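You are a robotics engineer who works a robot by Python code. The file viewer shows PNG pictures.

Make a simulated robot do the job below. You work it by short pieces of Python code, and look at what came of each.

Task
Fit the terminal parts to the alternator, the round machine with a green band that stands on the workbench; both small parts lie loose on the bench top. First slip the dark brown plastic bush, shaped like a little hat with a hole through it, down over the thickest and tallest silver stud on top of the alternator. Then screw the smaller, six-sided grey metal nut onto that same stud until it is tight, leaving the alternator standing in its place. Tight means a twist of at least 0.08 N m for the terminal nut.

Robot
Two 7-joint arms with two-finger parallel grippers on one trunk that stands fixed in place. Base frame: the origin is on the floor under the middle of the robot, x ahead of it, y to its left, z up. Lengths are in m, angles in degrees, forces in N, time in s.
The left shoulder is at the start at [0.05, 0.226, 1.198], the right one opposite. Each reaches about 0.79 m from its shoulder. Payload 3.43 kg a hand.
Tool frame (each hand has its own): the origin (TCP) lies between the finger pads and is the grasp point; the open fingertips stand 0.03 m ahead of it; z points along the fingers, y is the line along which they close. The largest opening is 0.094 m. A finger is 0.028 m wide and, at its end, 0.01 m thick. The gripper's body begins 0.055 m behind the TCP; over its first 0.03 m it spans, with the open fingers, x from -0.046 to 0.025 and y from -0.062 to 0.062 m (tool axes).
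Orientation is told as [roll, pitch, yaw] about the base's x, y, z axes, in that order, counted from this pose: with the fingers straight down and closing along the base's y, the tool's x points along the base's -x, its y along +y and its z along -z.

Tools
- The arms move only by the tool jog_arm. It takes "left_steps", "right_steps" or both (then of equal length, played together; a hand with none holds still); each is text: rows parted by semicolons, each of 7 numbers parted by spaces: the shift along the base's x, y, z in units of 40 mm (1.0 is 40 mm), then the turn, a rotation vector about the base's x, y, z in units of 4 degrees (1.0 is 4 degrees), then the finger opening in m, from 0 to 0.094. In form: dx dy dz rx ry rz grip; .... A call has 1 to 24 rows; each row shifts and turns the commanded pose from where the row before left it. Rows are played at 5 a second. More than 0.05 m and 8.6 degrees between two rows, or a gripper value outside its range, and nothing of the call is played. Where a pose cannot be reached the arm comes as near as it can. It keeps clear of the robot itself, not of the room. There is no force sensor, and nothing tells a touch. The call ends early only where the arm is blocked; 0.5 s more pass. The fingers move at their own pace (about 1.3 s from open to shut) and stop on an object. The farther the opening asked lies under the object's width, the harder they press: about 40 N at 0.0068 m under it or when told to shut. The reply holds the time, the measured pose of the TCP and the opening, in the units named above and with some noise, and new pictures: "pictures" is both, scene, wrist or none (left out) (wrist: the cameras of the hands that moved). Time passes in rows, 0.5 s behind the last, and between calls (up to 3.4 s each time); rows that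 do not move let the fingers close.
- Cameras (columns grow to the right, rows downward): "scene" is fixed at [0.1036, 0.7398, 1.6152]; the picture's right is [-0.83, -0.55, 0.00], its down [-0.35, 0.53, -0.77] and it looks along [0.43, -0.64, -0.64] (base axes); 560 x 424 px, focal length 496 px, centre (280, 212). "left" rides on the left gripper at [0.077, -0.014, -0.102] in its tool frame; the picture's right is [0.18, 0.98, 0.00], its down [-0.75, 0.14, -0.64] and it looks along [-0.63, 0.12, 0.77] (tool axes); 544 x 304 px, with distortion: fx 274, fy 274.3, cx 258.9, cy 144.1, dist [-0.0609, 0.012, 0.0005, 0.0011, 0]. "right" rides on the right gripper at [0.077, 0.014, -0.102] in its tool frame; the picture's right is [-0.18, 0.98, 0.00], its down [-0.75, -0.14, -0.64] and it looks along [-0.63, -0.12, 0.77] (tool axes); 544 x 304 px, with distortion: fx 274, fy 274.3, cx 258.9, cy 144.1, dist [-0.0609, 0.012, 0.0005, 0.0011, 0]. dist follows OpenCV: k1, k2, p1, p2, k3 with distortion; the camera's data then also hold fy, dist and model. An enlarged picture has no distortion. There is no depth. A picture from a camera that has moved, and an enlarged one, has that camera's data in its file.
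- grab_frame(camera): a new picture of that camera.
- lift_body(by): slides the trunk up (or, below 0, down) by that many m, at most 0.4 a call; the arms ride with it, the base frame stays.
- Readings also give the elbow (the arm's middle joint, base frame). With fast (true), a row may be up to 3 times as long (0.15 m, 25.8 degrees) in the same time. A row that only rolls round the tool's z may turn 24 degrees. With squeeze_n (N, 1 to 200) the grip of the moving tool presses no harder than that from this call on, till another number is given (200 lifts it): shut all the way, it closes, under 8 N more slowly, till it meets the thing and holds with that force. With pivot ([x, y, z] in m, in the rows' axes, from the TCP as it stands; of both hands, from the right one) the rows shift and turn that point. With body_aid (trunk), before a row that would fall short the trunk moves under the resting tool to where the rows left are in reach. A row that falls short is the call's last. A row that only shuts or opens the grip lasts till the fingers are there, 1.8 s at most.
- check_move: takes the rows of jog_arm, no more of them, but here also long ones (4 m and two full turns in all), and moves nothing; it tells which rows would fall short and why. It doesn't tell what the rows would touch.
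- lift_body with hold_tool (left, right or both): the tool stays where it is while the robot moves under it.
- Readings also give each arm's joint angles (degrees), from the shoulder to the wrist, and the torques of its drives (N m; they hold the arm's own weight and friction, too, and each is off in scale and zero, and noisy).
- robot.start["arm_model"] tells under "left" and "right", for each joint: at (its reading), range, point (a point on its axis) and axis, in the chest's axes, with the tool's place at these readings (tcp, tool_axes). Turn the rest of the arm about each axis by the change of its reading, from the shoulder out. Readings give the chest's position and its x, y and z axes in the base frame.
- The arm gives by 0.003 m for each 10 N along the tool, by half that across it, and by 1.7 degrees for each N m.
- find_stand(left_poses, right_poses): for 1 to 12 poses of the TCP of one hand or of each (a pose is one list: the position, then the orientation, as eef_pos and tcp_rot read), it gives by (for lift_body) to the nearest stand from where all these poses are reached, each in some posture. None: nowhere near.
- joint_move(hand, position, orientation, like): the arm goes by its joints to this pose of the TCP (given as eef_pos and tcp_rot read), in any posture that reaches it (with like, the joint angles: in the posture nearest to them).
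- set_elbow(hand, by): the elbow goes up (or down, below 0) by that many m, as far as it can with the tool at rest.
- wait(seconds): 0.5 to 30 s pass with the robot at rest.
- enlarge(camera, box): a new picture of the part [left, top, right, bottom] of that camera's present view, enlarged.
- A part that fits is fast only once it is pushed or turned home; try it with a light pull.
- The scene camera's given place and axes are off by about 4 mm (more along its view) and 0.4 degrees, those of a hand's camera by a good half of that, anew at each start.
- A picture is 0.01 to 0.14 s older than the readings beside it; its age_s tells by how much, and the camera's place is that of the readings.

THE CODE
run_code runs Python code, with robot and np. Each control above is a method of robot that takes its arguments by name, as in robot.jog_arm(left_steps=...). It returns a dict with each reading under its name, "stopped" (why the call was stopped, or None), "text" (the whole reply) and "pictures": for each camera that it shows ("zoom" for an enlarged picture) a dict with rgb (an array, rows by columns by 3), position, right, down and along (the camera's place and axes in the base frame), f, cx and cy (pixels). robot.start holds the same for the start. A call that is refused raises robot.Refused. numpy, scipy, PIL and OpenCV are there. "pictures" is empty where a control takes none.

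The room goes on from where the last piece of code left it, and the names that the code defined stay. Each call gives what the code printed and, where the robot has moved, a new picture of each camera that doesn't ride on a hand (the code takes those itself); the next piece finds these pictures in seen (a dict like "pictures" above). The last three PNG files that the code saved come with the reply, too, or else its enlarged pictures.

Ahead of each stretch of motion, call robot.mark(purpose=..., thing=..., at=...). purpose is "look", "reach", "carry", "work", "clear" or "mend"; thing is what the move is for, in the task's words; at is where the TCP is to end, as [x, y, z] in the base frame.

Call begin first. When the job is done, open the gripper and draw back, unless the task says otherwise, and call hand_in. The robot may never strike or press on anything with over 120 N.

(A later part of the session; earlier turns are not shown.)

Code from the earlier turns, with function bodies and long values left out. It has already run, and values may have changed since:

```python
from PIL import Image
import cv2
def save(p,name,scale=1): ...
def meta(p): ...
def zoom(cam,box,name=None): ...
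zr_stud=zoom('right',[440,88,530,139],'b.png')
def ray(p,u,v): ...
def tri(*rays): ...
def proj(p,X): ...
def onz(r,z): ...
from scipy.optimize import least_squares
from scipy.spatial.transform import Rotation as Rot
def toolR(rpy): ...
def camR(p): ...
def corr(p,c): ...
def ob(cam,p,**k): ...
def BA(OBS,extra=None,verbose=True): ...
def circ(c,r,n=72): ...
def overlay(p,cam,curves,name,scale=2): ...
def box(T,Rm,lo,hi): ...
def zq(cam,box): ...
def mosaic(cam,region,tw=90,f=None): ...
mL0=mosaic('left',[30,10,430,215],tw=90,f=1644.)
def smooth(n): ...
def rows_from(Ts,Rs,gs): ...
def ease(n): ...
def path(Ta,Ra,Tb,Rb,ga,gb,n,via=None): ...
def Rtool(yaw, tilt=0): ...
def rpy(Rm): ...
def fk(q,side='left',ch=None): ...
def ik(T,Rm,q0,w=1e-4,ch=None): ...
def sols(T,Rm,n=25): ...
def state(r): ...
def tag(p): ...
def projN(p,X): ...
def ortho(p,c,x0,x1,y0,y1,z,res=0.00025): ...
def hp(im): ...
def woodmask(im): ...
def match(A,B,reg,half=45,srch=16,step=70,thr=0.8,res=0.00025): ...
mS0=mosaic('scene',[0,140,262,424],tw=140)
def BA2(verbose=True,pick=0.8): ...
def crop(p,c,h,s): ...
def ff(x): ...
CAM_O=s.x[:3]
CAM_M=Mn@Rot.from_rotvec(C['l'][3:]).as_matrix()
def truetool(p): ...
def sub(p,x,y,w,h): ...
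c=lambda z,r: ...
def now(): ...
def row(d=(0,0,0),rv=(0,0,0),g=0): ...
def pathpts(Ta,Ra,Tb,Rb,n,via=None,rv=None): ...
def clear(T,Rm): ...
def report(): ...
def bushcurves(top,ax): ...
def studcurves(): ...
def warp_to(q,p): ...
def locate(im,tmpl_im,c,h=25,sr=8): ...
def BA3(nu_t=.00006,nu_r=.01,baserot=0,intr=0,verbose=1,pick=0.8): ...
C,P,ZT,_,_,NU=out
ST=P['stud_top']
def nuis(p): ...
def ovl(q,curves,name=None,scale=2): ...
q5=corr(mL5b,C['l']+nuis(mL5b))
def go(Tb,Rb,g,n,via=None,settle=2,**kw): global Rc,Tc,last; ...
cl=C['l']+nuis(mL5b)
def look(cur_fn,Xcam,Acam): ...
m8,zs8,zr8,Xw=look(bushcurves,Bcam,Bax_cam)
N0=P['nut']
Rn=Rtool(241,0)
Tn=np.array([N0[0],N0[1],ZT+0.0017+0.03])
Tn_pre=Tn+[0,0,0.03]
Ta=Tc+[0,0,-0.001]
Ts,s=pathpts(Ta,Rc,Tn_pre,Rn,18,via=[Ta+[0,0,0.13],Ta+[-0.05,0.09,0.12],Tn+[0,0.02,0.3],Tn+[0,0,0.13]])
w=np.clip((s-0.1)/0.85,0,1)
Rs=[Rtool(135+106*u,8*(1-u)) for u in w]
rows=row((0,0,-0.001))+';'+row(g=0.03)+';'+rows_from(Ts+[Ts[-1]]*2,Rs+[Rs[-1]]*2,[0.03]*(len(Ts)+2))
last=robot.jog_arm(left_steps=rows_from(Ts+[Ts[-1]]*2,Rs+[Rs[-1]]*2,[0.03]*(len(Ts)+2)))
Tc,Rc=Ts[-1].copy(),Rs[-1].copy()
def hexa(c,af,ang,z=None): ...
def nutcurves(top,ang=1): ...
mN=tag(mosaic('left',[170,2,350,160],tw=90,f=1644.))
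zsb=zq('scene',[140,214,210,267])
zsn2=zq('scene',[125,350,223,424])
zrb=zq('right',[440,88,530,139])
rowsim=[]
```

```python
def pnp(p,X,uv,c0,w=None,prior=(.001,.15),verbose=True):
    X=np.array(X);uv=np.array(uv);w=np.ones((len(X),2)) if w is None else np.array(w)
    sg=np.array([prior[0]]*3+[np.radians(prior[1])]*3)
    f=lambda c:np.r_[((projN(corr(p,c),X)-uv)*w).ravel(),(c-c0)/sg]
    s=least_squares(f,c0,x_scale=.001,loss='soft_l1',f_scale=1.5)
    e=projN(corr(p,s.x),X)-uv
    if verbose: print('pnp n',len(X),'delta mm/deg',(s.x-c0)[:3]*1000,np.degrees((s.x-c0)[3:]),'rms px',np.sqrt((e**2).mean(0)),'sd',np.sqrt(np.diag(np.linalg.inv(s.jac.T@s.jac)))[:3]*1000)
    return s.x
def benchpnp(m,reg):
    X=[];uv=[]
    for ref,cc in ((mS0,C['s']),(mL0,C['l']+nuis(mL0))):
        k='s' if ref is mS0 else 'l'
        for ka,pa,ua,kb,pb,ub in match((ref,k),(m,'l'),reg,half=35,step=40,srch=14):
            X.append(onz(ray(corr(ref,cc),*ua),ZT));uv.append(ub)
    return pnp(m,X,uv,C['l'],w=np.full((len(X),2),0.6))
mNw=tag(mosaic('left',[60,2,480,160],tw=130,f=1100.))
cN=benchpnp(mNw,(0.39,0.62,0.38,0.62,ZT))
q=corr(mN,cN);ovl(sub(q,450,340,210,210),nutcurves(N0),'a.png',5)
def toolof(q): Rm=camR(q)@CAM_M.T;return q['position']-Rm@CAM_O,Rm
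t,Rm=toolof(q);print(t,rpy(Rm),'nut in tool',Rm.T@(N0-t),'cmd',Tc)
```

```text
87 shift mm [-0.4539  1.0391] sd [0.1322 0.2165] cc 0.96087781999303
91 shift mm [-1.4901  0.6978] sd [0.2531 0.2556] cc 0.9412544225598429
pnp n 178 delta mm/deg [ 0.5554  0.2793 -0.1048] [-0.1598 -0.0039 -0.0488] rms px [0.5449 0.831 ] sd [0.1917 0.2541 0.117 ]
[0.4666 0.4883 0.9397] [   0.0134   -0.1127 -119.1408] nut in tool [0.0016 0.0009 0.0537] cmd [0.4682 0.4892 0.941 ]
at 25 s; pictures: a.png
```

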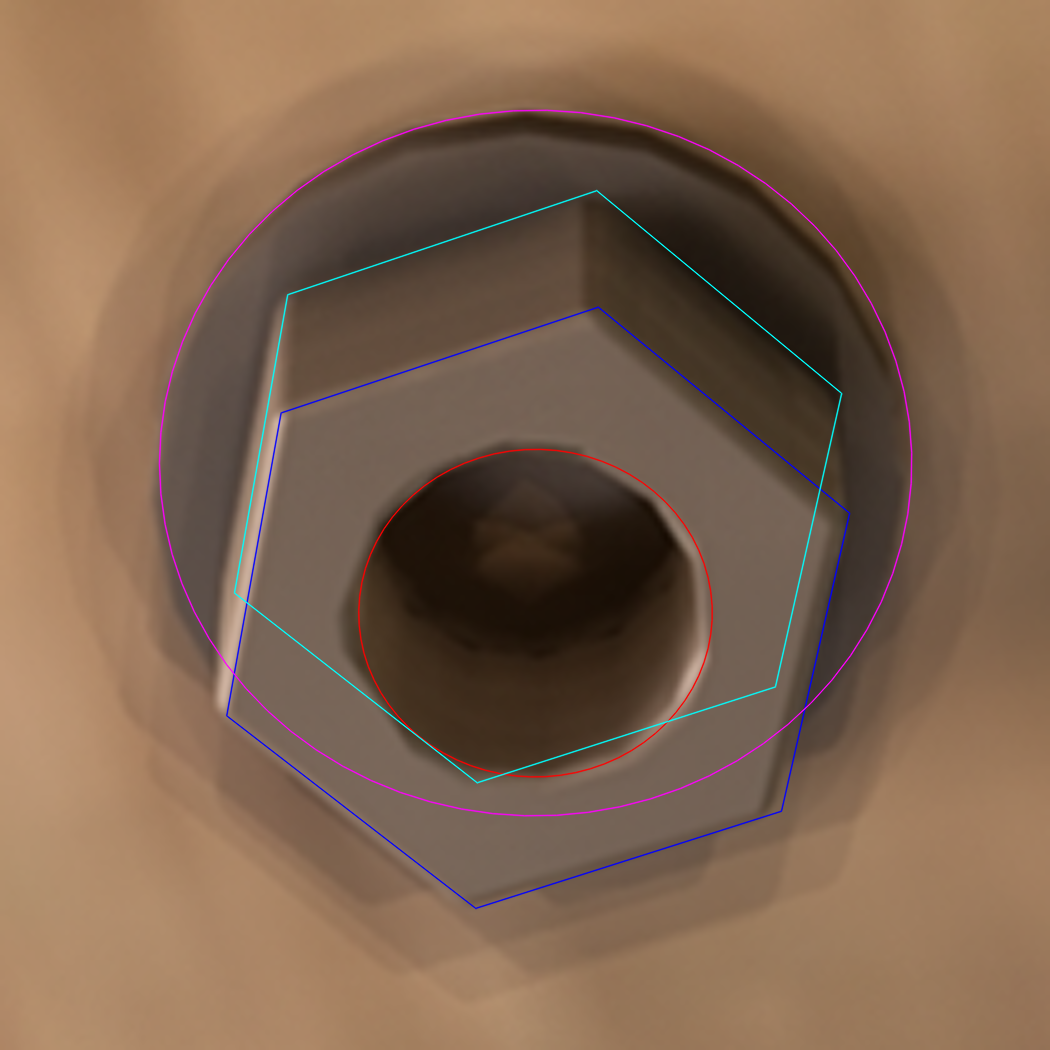

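```python
N0=N0+Rm@np.array([0,-0.0002,0])
d=Rm@(np.array([0.0016,0.0007,0.0537])-[0,0,0.025])
go(Tc+d,Rc,0.022,5,via=[Tc+[d[0],d[1],d[2]*0.4]],settle=1)
mN2=tag(mosaic('left',[60,2,480,160],tw=130,f=1100.))
cN2=benchpnp(mN2,(0.39,0.62,0.38,0.62,ZT))
z2=tag(zq('left',[215,75,305,126]));q=corr(z2,cN2);ovl(q,nutcurves(N0),'a.png',3)
t,Rm=toolof(q);print(t,rpy(Rm),'nut in tool',Rm.T@(N0-t),'cmd',Tc)
```

```text
t 26.5 stopped None true [0.4671 0.4902 0.9122] [  -0.0105   -0.0393 -119.0874] cmd [0.4696 0.4902 0.9123] [   0.    0. -119.] w 0.0221 
  q [98.3, 65.4, -120.1, 73.1, -79.6, 69.7, 65.7] tq [7.57, -1.74, 7.24, -1.32, -0.07, -0.04, 0.02] chest [0.0007, -0.0008, 1.1915]
50 shift mm [0.4013 0.5434] sd [0.1315 0.1807] cc 0.9463807559013366
62 shift mm [-0.8151  0.2608] sd [0.1913 0.2511] cc 0.9333467858452951
pnp n 112 delta mm/deg [ 0.3057 -0.0248  0.9143] [-0.1368 -0.0716  0.0156] rms px [0.6208 1.2747] sd [0.1832 0.2757 0.098 ]
[0.4669 0.4893 0.9116] [  -0.0293   -0.1821 -119.1449] nut in tool [0.0006 0.001  0.0256] cmd [0.4696 0.4902 0.9123]
at 27 s; pictures: scene, a.png
```

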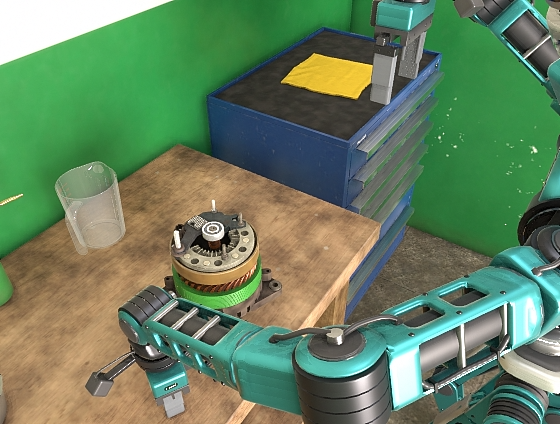

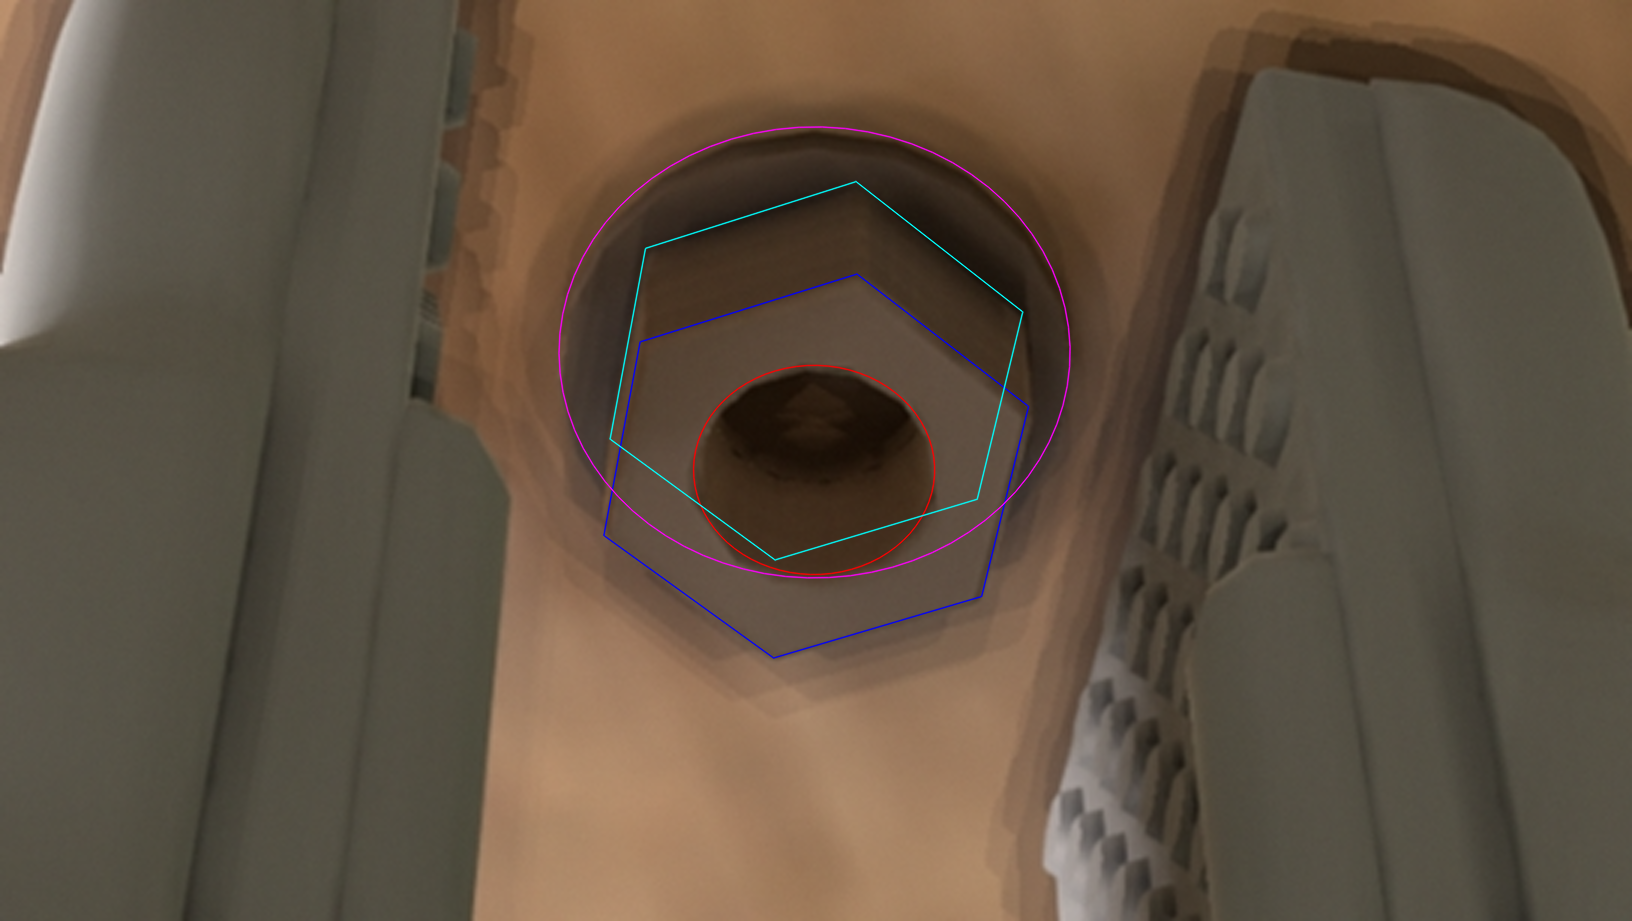

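```python
d=Rm@np.array([0.0003,0.0006,0.0004])
last=robot.jog_arm(left_steps=row(d,g=0.018)+';'+row(g=0.0),squeeze_n=25);Tc=Tc+d;report()
mN3=tag(mosaic('left',[60,2,480,160],tw=130,f=1100.))
cN3=benchpnp(mN3,(0.39,0.62,0.38,0.62,ZT))
z3=tag(zq('left',[215,75,305,126]));q=corr(z3,cN3);ovl(q,nutcurves(N0),'a.png',3)
t,Rm=toolof(q);print(t,rpy(Rm),'nut in tool',Rm.T@(N0-t),'cmd',Tc)
```

```text
t 27.7 stopped None true [0.4684 0.4903 0.911 ] [   0.0828   -0.0829 -119.07  ] cmd [0.4702 0.4902 0.9119] [   0.    0. -119.] w 0.0114 
  q [98.2, 65.3, -120.0, 72.7, -79.5, 69.7, 65.5] tq [7.74, -1.25, 7.21, -1.1, -0.04, 0.04, 0.01] chest [0.0007, -0.0008, 1.1915]
54 shift mm [0.4763 0.7019] sd [0.0947 0.2286] cc 0.9423904794233816
74 shift mm [-0.4724  0.3447] sd [0.3475 0.2417] cc 0.9345668634852847
pnp n 128 delta mm/deg [-0.1425  0.6634 -0.2126] [-0.0383 -0.1159 -0.0436] rms px [0.7308 1.186 ] sd [0.1675 0.2488 0.0866]
[0.4679 0.49   0.9116] [  -0.0249   -0.1423 -119.1109] nut in tool [-0.0005  0.0005  0.0256] cmd [0.4702 0.4902 0.9119]
at 28 s; pictures: scene, a.png
```

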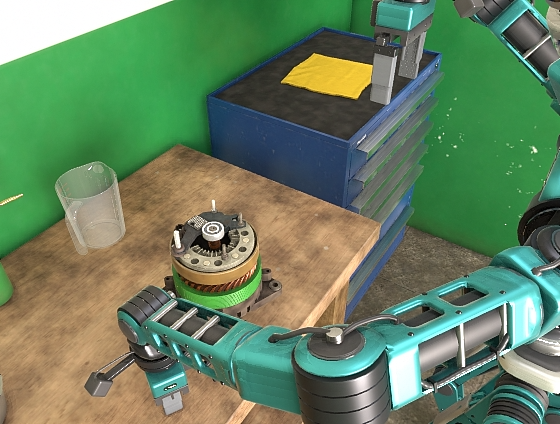

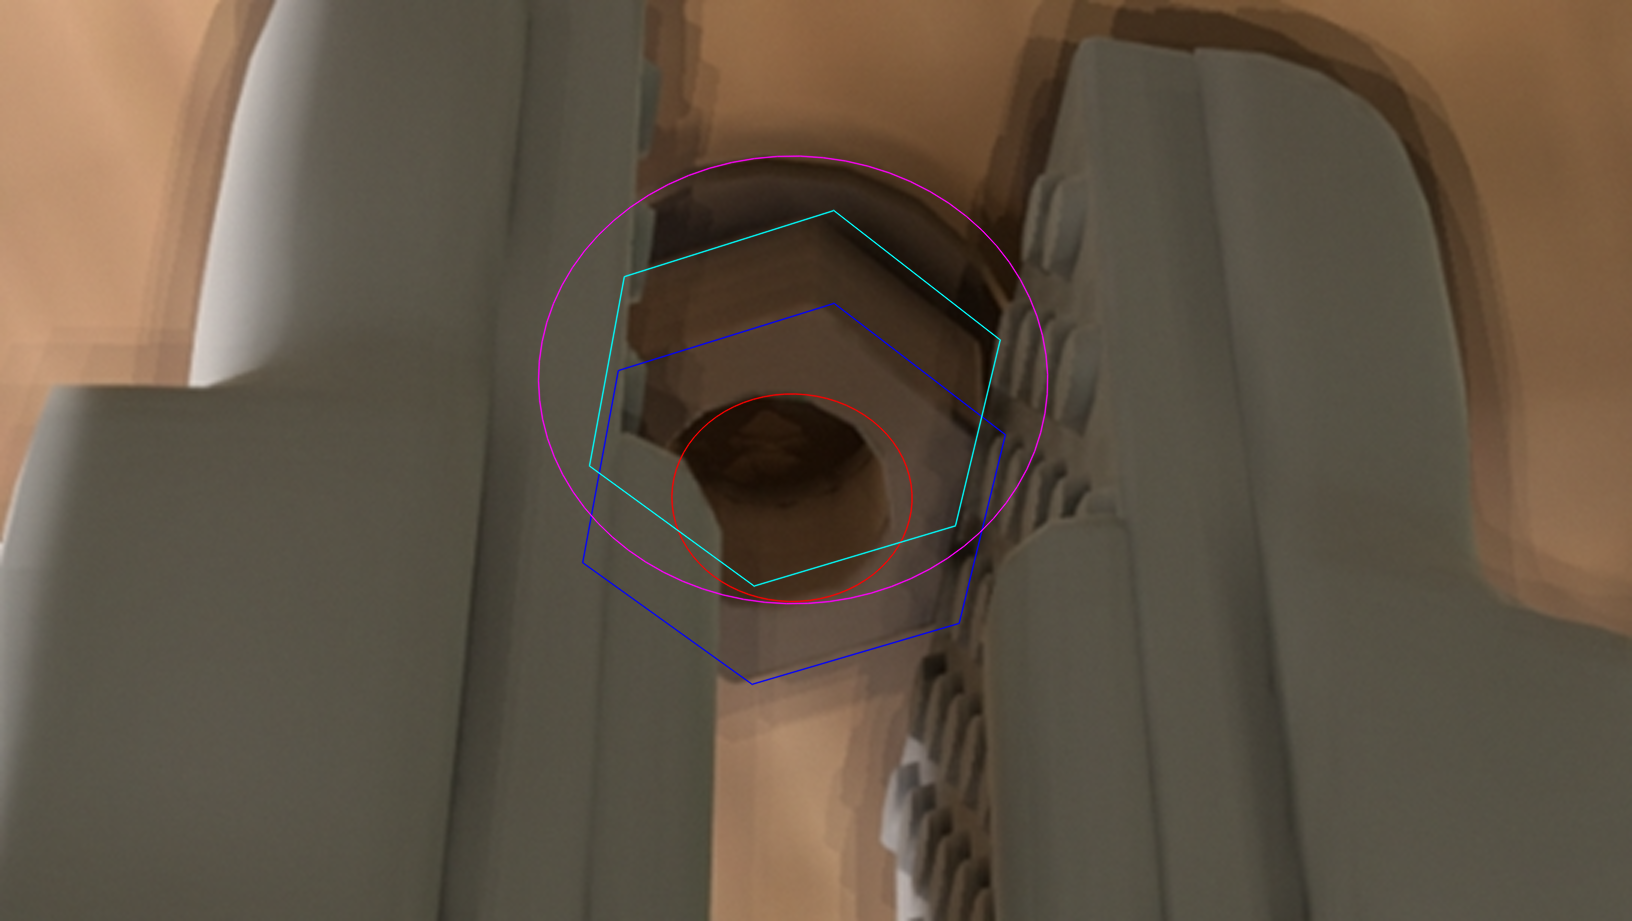

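```python
Nw=onz(ray(q,770/3,499/3),N0[2]);N_t=Rm.T@(Nw-t);print(N_t)
Ncam=camR(q).T@(Nw-q['position']);Nax_cam=camR(q).T@np.array([0,0,1.])
R3=Rtool(318,0)
Th=np.array([ST[0],ST[1],ST[2]+0.020+0.0067])-R3@N_t+np.array([0.003,0.0,0.001])
Ts,s=pathpts(Tc,Rc,Th,R3,16,via=[Tc+[0,0,0.16],Tc+[0.0,-0.01,0.31],Th+[-0.025,0.045,0.035]])
w=np.clip((s-0.08)/0.92,0,1)
Rs=[Rtool(241+77*u,0) for u in w]
for T_,R_ in zip(Ts,Rs): print(T_,np.round(rpy(R_)),round(clear(T_,R_),3))
rows=rows_from(Ts+[Ts[-1]]*3,Rs+[Rs[-1]]*3,[0]*(len(Ts)+3))
chk=robot.check_move(left_steps=rows)['text'];print(chk)
assert 'every row' in chk and min(clear(T_,R_) for T_,R_ in zip(Ts,Rs))>0.02
robot.mark(purpose='carry',thing='six-sided grey metal nut',at=[float(v) for v in Th-[0,0,0.021]])
last=robot.jog_arm(left_steps=rows);Tc,Rc=Ts[-1].copy(),Rs[-1].copy();report();print(last['text'])
mH=tag(mosaic('left',[100,2,380,150],tw=90,f=1644.));save(mH,'a.png')
for n in('stud_top','dot1','dot2','dot3','sstud','bearing','st3','st4'): print(n,proj(corr(mH,C['l']),P[n]))
```

```text
[-0.0006 -0.0002  0.0256]
[0.4702 0.4902 0.9119] [   0.    0. -119.] 0.061
[0.4702 0.4902 0.9192] [   0.    0. -119.] 0.061
[0.4702 0.4901 0.9339] [   0.    0. -119.] 0.061
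[0.4703 0.4898 0.9558] [   0.    0. -116.] 0.063
[0.4705 0.489  0.985 ] [   0.    0. -110.] 0.063
[0.4711 0.4875 1.0142] [   0.    0. -103.] 0.061
[0.4721 0.4851 1.0434] [  0.   0. -97.] 0.06
[0.4739 0.4814 1.0723] [  0.   0. -90.] 0.067
[0.4767 0.4759 1.1009] [  0.   0. -84.] 0.083
[0.481  0.4677 1.1286] [  0.   0. -77.] 0.08
[0.4879 0.4554 1.1542] [  0.   0. -71.] 0.07
[0.4986 0.4371 1.1741] [  0.   0. -65.] 0.061
[0.5127 0.4132 1.1825] [  0.   0. -58.] 0.055
[0.5275 0.3884 1.179 ] [  0.   0. -52.] 0.049
[0.5378 0.3708 1.1709] [  0.   0. -47.] 0.041
[0.5442 0.3598 1.1638] [  0.   0. -44.] 0.034
[0.5472 0.3544 1.1599] [  0.   0. -42.] 0.03
every row is in reach
t 31.6 stopped None true [0.5462 0.3542 1.1595] [  0.3158  -0.0196 -42.2125] cmd [0.5472 0.3544 1.1599] [  0.   0. -42.] w 0.0114 
  q [118.6, 42.2, -112.9, 61.1, -70.6, 97.5, 153.8] tq [10.29, -2.42, 6.8, -2.13, -0.04, 0.14, -0.02] chest [-0.0006, -0.0002, 1.1982]
t: 31.6
left_eef_pos: [0.5474, 0.3535, 1.1597]
left_tcp_rot: [0.1, 0.0, -42.1]
left_width: 0.0114
left_joint angles: [118.6, 42.2, -112.9, 61.1, -70.6, 97.5, 153.8]
left_joint torques: [10.29, -2.42, 6.8, -2.13, -0.04, 0.14, -0.02]
left_elbow: [0.2624, 0.4163, 1.305]
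right_eef_pos: [0.342, 0.0564, 1.3107]
right_tcp_rot: [0.2, 0.0, 0.0]
right_width: 0.0941
right_joint angles: [123.2, -0.5, -71.3, 72.3, -61.0, 114.6, -95.2]
right_joint torques: [9.27, 5.17, 5.9, -2.55, 0.18, -0.06, 0.1]
right_elbow: [0.3026, -0.2029, 1.3707]
left joints allow a turn about the tool's z of: [320.0, -20.0]
trunk travel left (down, up): [-0.225, 0.042]
chest position: [-0.0006, -0.0002, 1.1982]
chest axes: [[1.0, 0.0, 0.0], [0.0, 1.0, 0.0], [0.0, 0.0, 1.0]]
stud_top [974.712  479.7133]
dot1 [906.1844 193.1934]
dot2 [675.9998 -78.3634]
dot3 [ 232.869  -107.8529]
sstud [309.92   -33.6285]
bearing [451.475  449.1361]
st3 [ 13.3246 557.0404]
st4 [374.6243 892.4058]
at 32 s; pictures: scene, a.png
```

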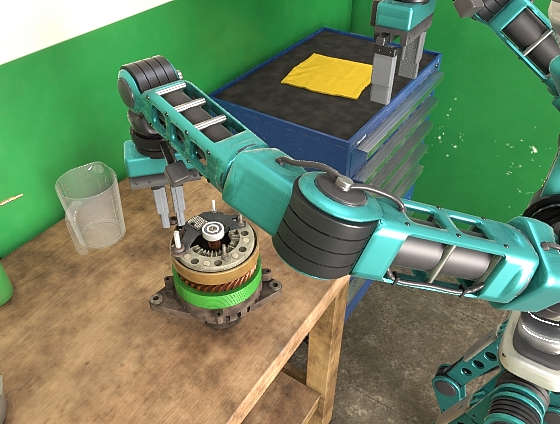

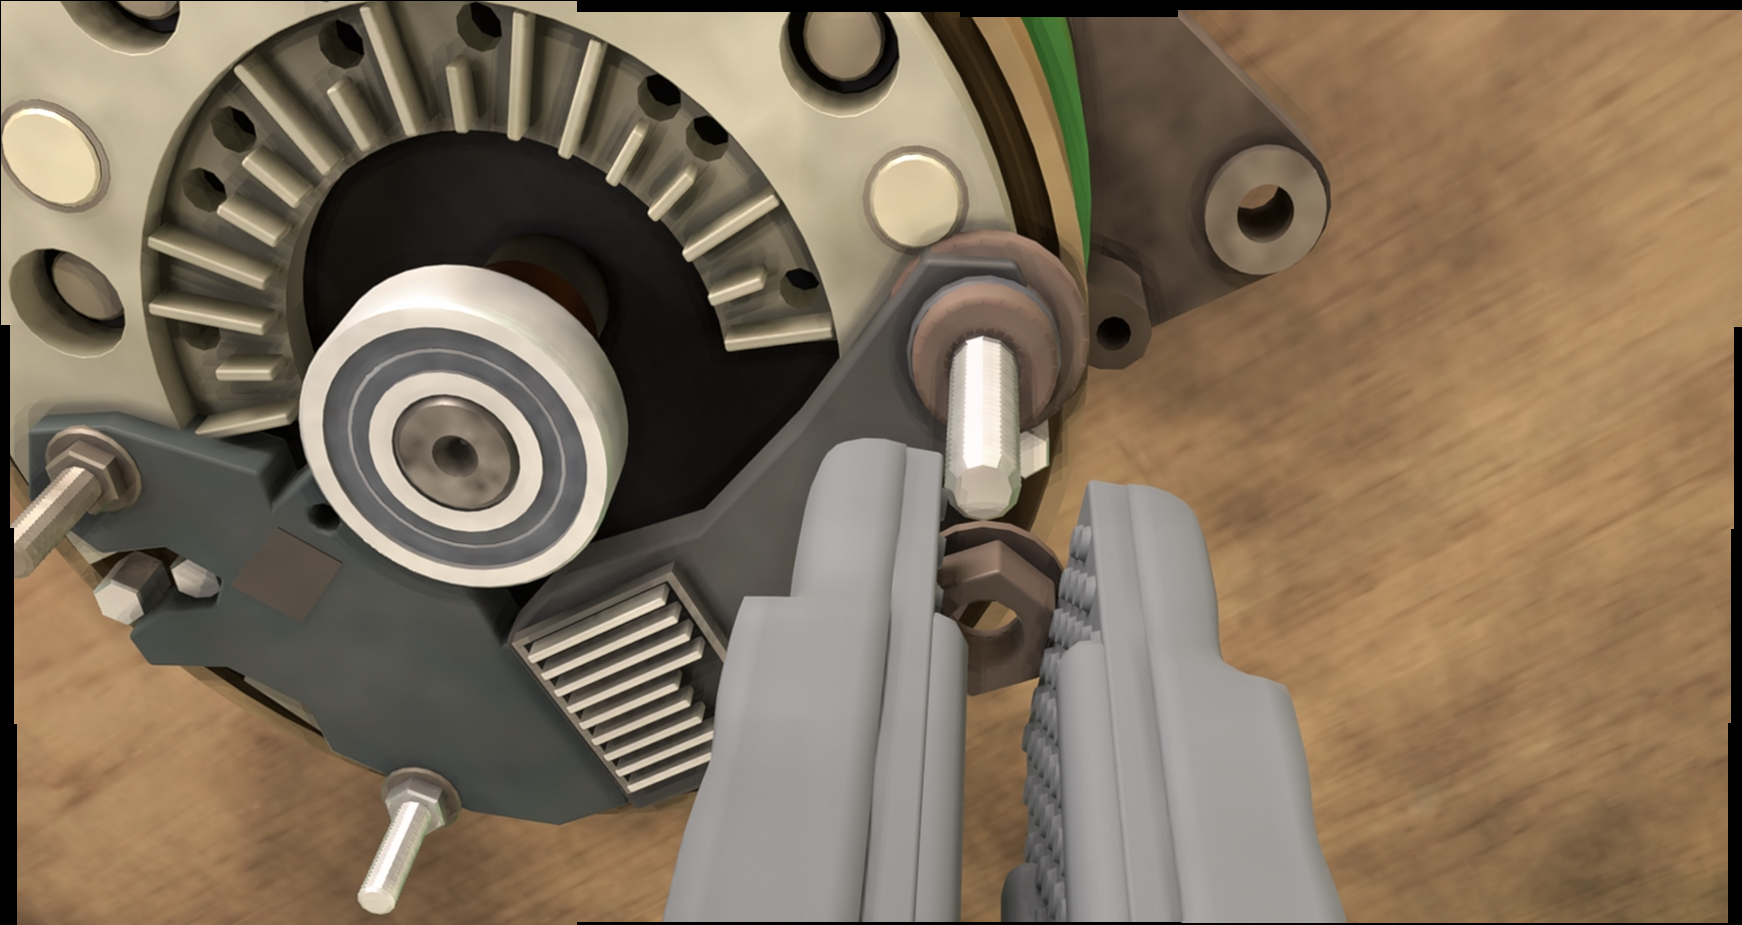

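```python
FH={'stud_top':(982,491),'dot1':(914.5,199.5),'bearing':(454.5,456.5),'st4':(376,901),'dot4':(53,156),'st3':(16,563)}
cH=pnp(mH,[P[n] for n in FH],list(FH.values()),C['l'],w=[[1,1]]*5+[[.3,.3]])
qH=corr(mH,cH);print({n:np.round(projN(qH,P[n])-FH[n],1) for n in FH})
def nutc(top,ax,ang):
    Rr=Rot.align_vectors([ax],[[0,0,1]])[0].as_matrix()
    return [top+(c-top)@Rr.T for c in nutcurves(top,ang)]
def fingers(t,Rm,w):
    out=[]
    for s in(-1,1):
        y0=s*(w/2+.00085);y1=s*(w/2+.0043)
        out.append(t+np.array([[.014,y0,.015],[.014,y0,.03],[-.014,y0,.03],[-.014,y0,.015]])@Rm.T)
    return out
Nw=qH['position']+camR(qH)@Ncam;ax=camR(qH)@Nax_cam;t,Rm=toolof(qH)
print('nut-stud mm',(Nw-ST)*1000,ax,'tool',t,rpy(Rm))
cur=nutc(Nw,ax,rpy(Rm)[2])+studcurves()[:2]+fingers(t,Rm,last['left_width'])
zs=zq('scene',[140,205,210,258]);zr=zq('right',[454,100,544,151])
ovl(sub(corr(zs,C['s']),170,20,220,260),cur,'a.png',4)
ovl(sub(corr(zr,C['r']),130,60,300,230),cur,'b.png',4)
ovl(sub(qH,860,420,260,300),cur,'c.png',4);
```

```text
pnp n 6 delta mm/deg [-0.3072 -1.3654  1.4399] [ 0.0278 -0.0889 -0.3287] rms px [1.0337 2.0456] sd [0.4083 0.3771 0.37  ]
{'stud_top': array([ 0.4, -0.6]), 'dot1': array([0.2, 0.8]), 'bearing': array([ 0.8, -0.7]), 'st4': array([-0.3, -1.2]), 'dot4': array([-1. ,  4.6]), 'st3': array([-2.1, -1.1])}
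nut-stud mm [ 1.6236 -0.5544 25.3574] [ 0.0006 -0.0019  1.    ] tool [0.5458 0.3539 1.1575] [  0.0363  -0.0439 -42.0174]
at 32 s; pictures: a.png, b.png, c.png
```

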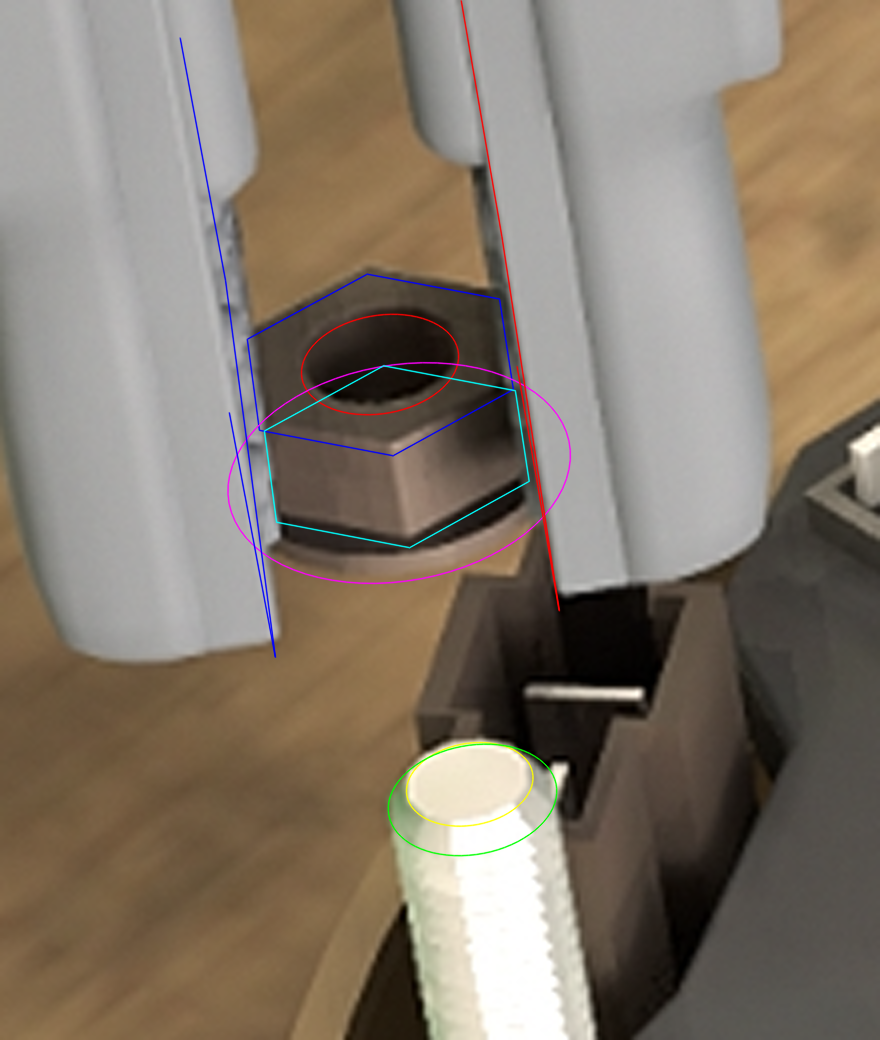

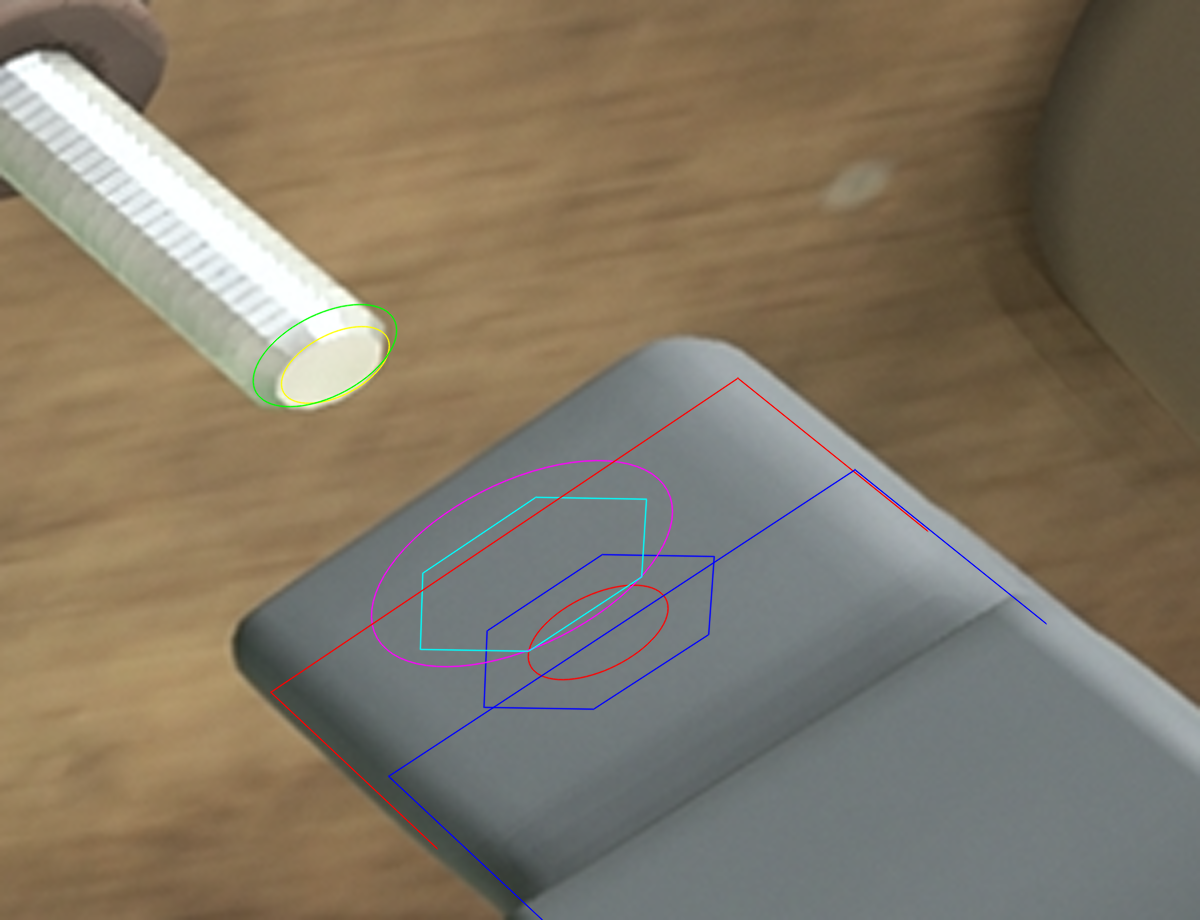

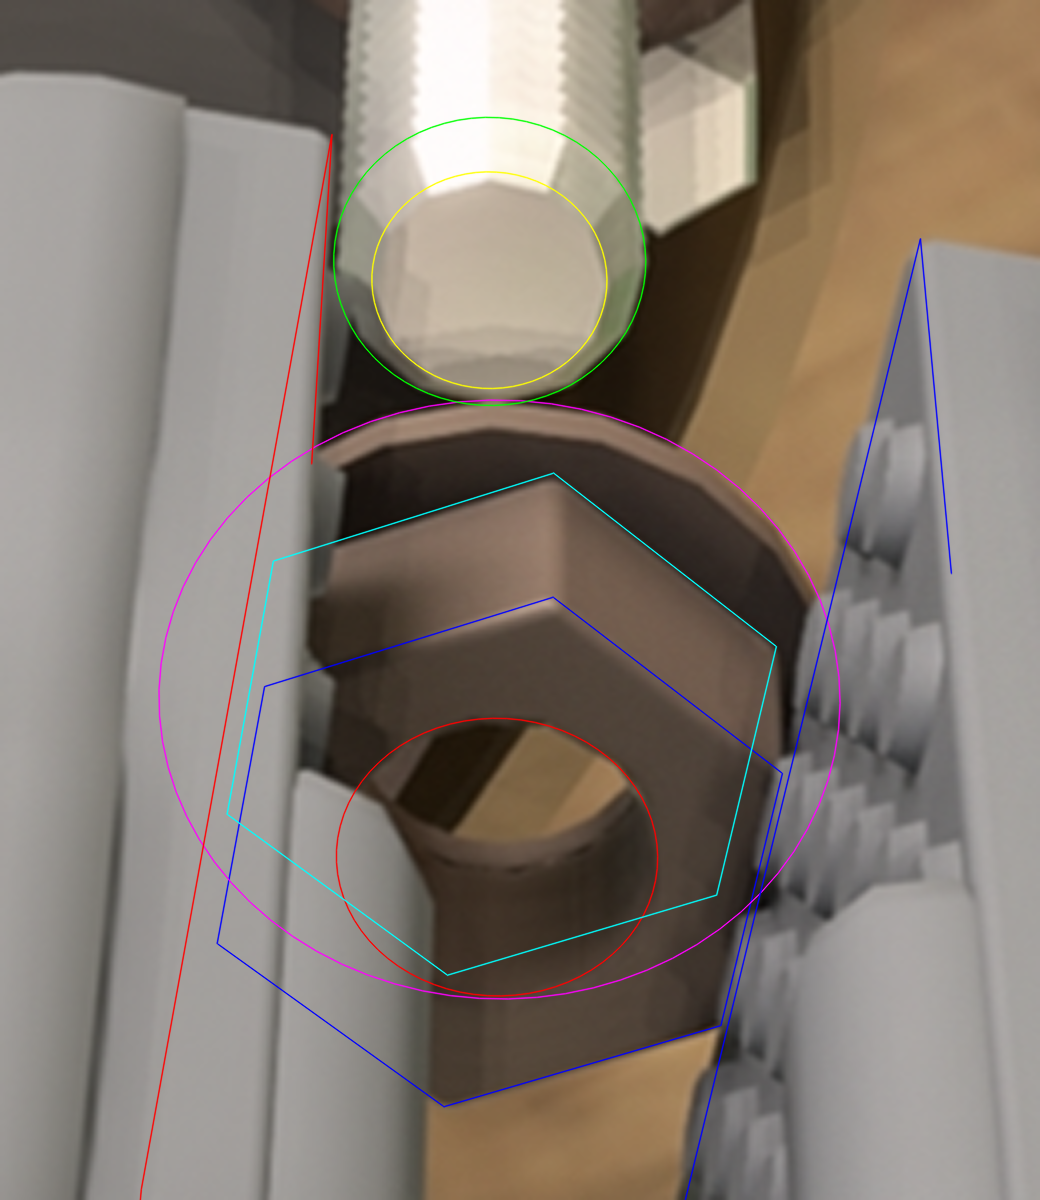

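```python
d=np.array([-0.0012,0.0002,-0.0177])
go(Tc+d,Rc,0,4,via=[Tc+[d[0],d[1],-0.006]],settle=1)
mH2=tag(mosaic('left',[100,2,380,150],tw=90,f=1644.))
def track(m_ref,c_ref,m_new,c_new,names,h=45,sr=30):
    # match small horizontal patches round known features between two hand views
    out={}
    for n in names:
        X=P[n];res=0.0001;e=(h+sr)*res*2
        A=ortho(m_ref,c_ref,X[0]-e/2,X[0]+e/2,X[1]-e/2,X[1]+e/2,X[2],res);B=ortho(m_new,c_new,X[0]-e/2,X[0]+e/2,X[1]-e/2,X[1]+e/2,X[2],res)
        if (A.sum(2)==0).mean()>0.25 or (B.sum(2)==0).mean()>0.25: continue
        dx,dy,cc=locate(B,A,(h+sr,h+sr),h,sr-1)
        if cc>0.8: out[n]=projN(corr(m_new,c_new),X+[dx*res,dy*res,0])
    return out
F2=track(mH,cH,mH2,cH,['dot1','bearing','st4','dot4','dot2','dot3'],h=60);print(F2)
cH2=pnp(mH2,[P[n] for n in F2],list(F2.values()),cH)
def view(m,c,bias=np.zeros(3),sbox=[140,210,210,263]):
    q=corr(m,c);Nw=q['position']+camR(q)@Ncam+bias;ax=camR(q)@Nax_cam;t,Rm=toolof(q)
    print('nut-stud mm',(Nw-ST)*1000,ax,'tool',t,rpy(Rm))
    cur=nutc(Nw,ax,rpy(Rm)[2])+studcurves()[:2]+fingers(t+bias,Rm,last['left_width'])+[circ([ST[0],ST[1],1.0752],.004)]
    zs=zq('scene',sbox);zr=zq('right',[454,100,544,151])
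    ovl(sub(corr(zs,C['s']),170,40,220,280),cur,'a.png',4)
    ovl(sub(corr(zr,C['r']),80,30,300,230),cur,'b.png',4)
    ovl(sub(q,m['cx']-150,m['cy']-560,280,400),cur,'c.png',3);return zs,zr
bias=np.array([-0.00045,0.0004,0.001])
zs9,zr9=view(mH2,cH2,bias)
```

```text
t 33.1 stopped None true [0.5437 0.3533 1.1419] [  0.1966  -0.0799 -42.2143] cmd [0.546  0.3546 1.1422] [  0.   0. -42.] w 0.0114 
  q [117.4, 43.7, -113.1, 63.8, -71.2, 95.4, 154.9] tq [9.49, -3.25, 7.18, -2.3, 0.07, 0.2, -0.02] chest [-0.0006, -0.0002, 1.1982]
{'dot1': array([913.8952, 270.3683]), 'bearing': array([423.3601, 544.3962])}
pnp n 2 delta mm/deg [ 1.4344 -0.0081 -0.5733] [0.01   0.0664 0.0346] rms px [0.2407 0.0648] sd [0.5089 0.4435 0.4391]
nut-stud mm [-0.7984  0.4372  9.1312] [ 0.0007 -0.0009  1.    ] tool [0.5438 0.3545 1.1403] [ -0.0131  -0.0806 -42.0031]
at 33 s; pictures: scene, a.png, b.png, c.png
```

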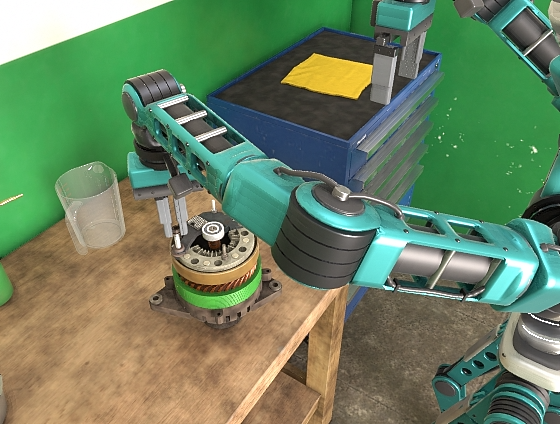

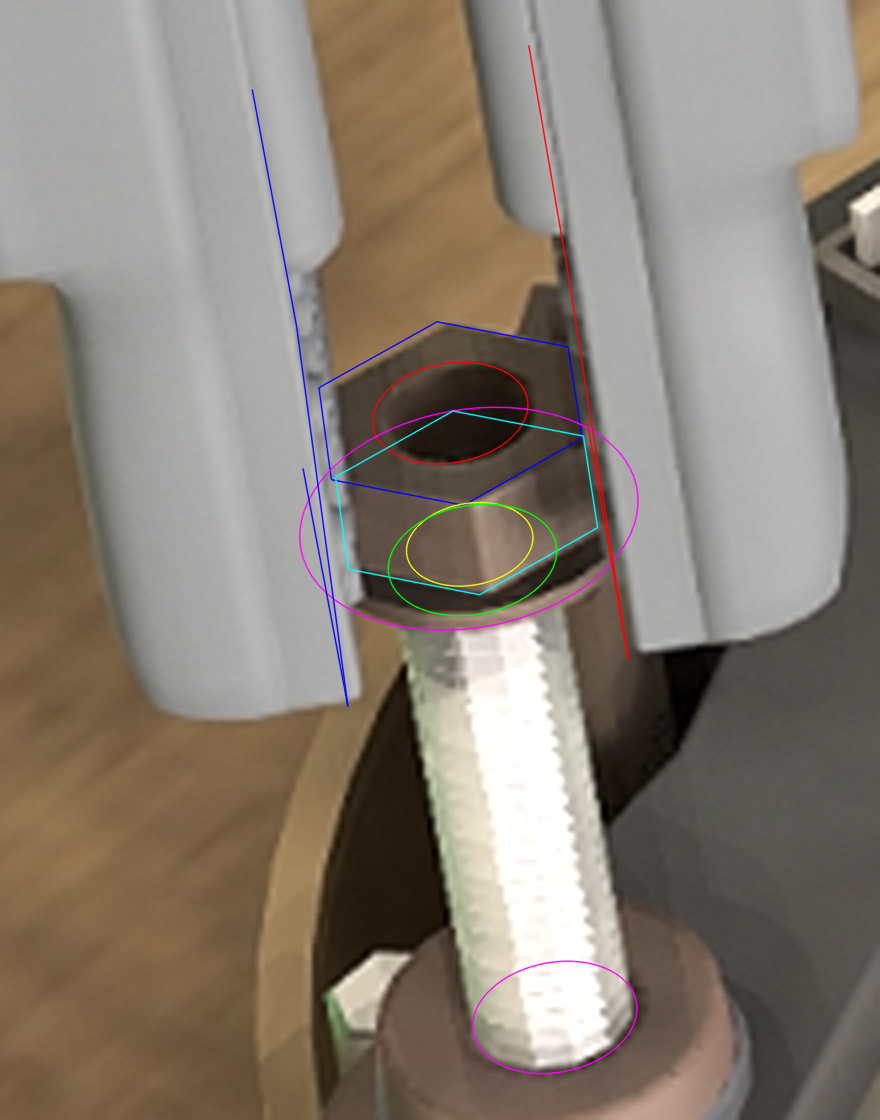

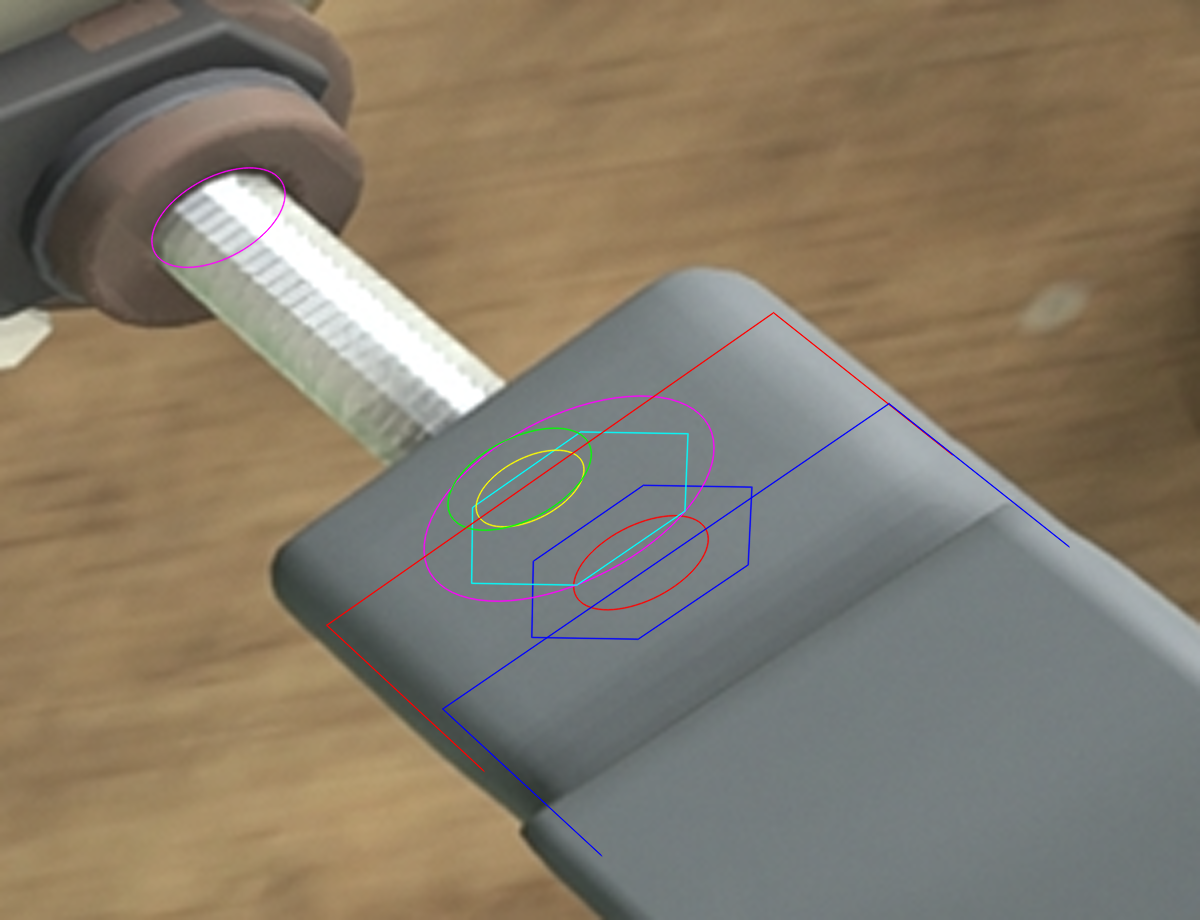

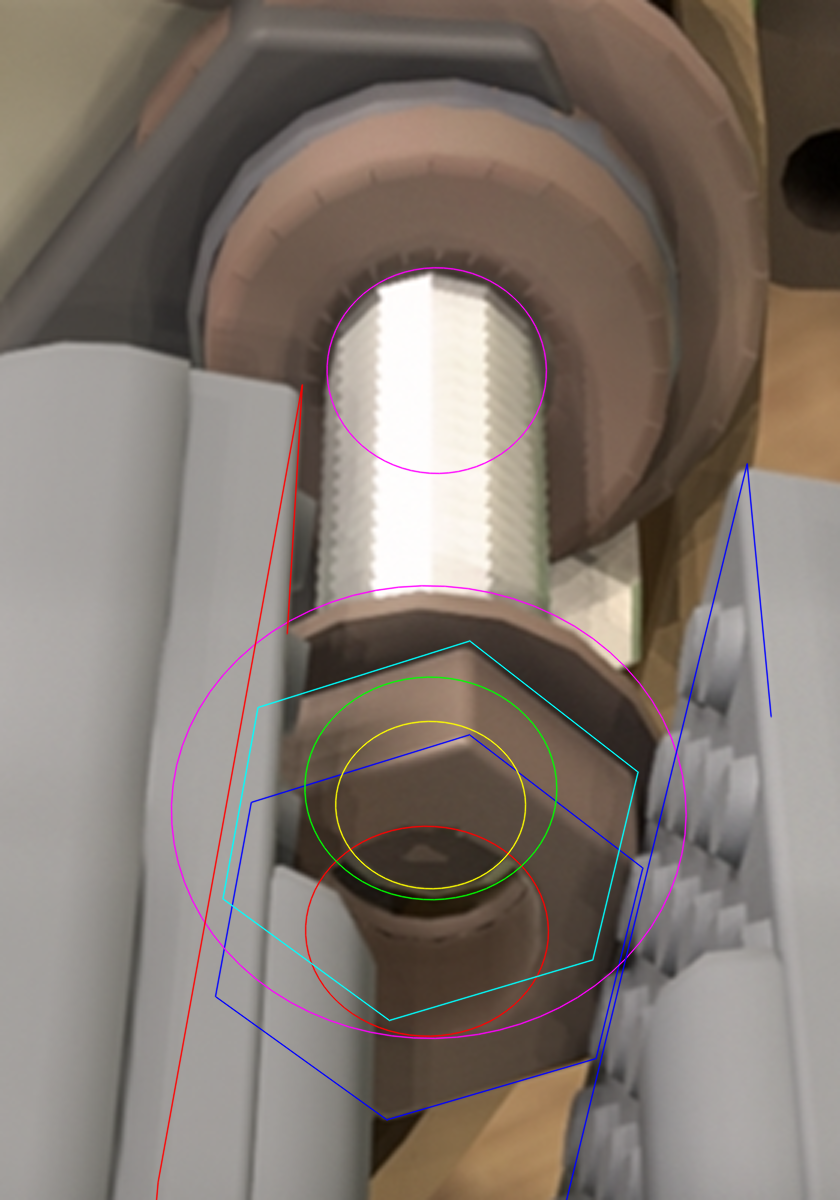

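```python
last=robot.wait(seconds=1.0);report()
mH3=tag(mosaic('left',[100,2,380,175],tw=90,f=1644.))
F3=track(mH,cH,mH3,cH,['dot1','bearing','st4','dot4','dot2','dot3'],h=60);print(F3)
cH3=pnp(mH3,[P[n] for n in F3],list(F3.values()),cH)
zs10,zr10=view(mH3,cH3,bias)
print('scene shift',locate(zs10['rgb'],zs9['rgb'],(285,150),40),'static',locate(zs10['rgb'],zs9['rgb'],(320,330),40),zs9['age_s'],zs10['age_s'])
print('right shift',locate(zr10['rgb'],zr9['rgb'],(255,110),25),locate(zr10['rgb'],zr9['rgb'],(160,175),25),'static',locate(zr10['rgb'],zr9['rgb'],(130,80),30))
```

```text
t 34.1 stopped None true [0.5438 0.353  1.1418] [  0.1793  -0.0594 -42.2537] cmd [0.546  0.3546 1.1422] [  0.   0. -42.] w 0.0114 
  q [117.4, 43.6, -113.1, 63.8, -71.2, 95.4, 154.9] tq [9.94, -2.89, 6.96, -2.01, -0.04, 0.06, 0.02] chest [-0.0006, -0.0002, 1.1982]
{'dot1': array([916.0564, 268.6538]), 'bearing': array([425.2337, 542.9442]), 'st4': array([346.7137, 997.9741])}
pnp n 3 delta mm/deg [ 1.4948  0.0475 -0.5049] [0.0202 0.0543 0.0531] rms px [0.2103 0.2254] sd [0.457  0.4336 0.3174]
nut-stud mm [-0.7148  0.0904  9.0684] [ 0.0013 -0.001   1.    ] tool [0.5439 0.3541 1.1402] [ -0.0296  -0.0495 -42.0646]
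scene shift [-1.576  -1.6034  0.9811] static [ 0.0001 -0.015   0.9997] 0.102 0.101
right shift [-0.7386  0.0053  0.9957] [-0.7147 -0.0255  0.9939] static [ 0.3496 -0.3652  0.9919]
at 34 s; pictures: scene, a.png, b.png, c.png
```

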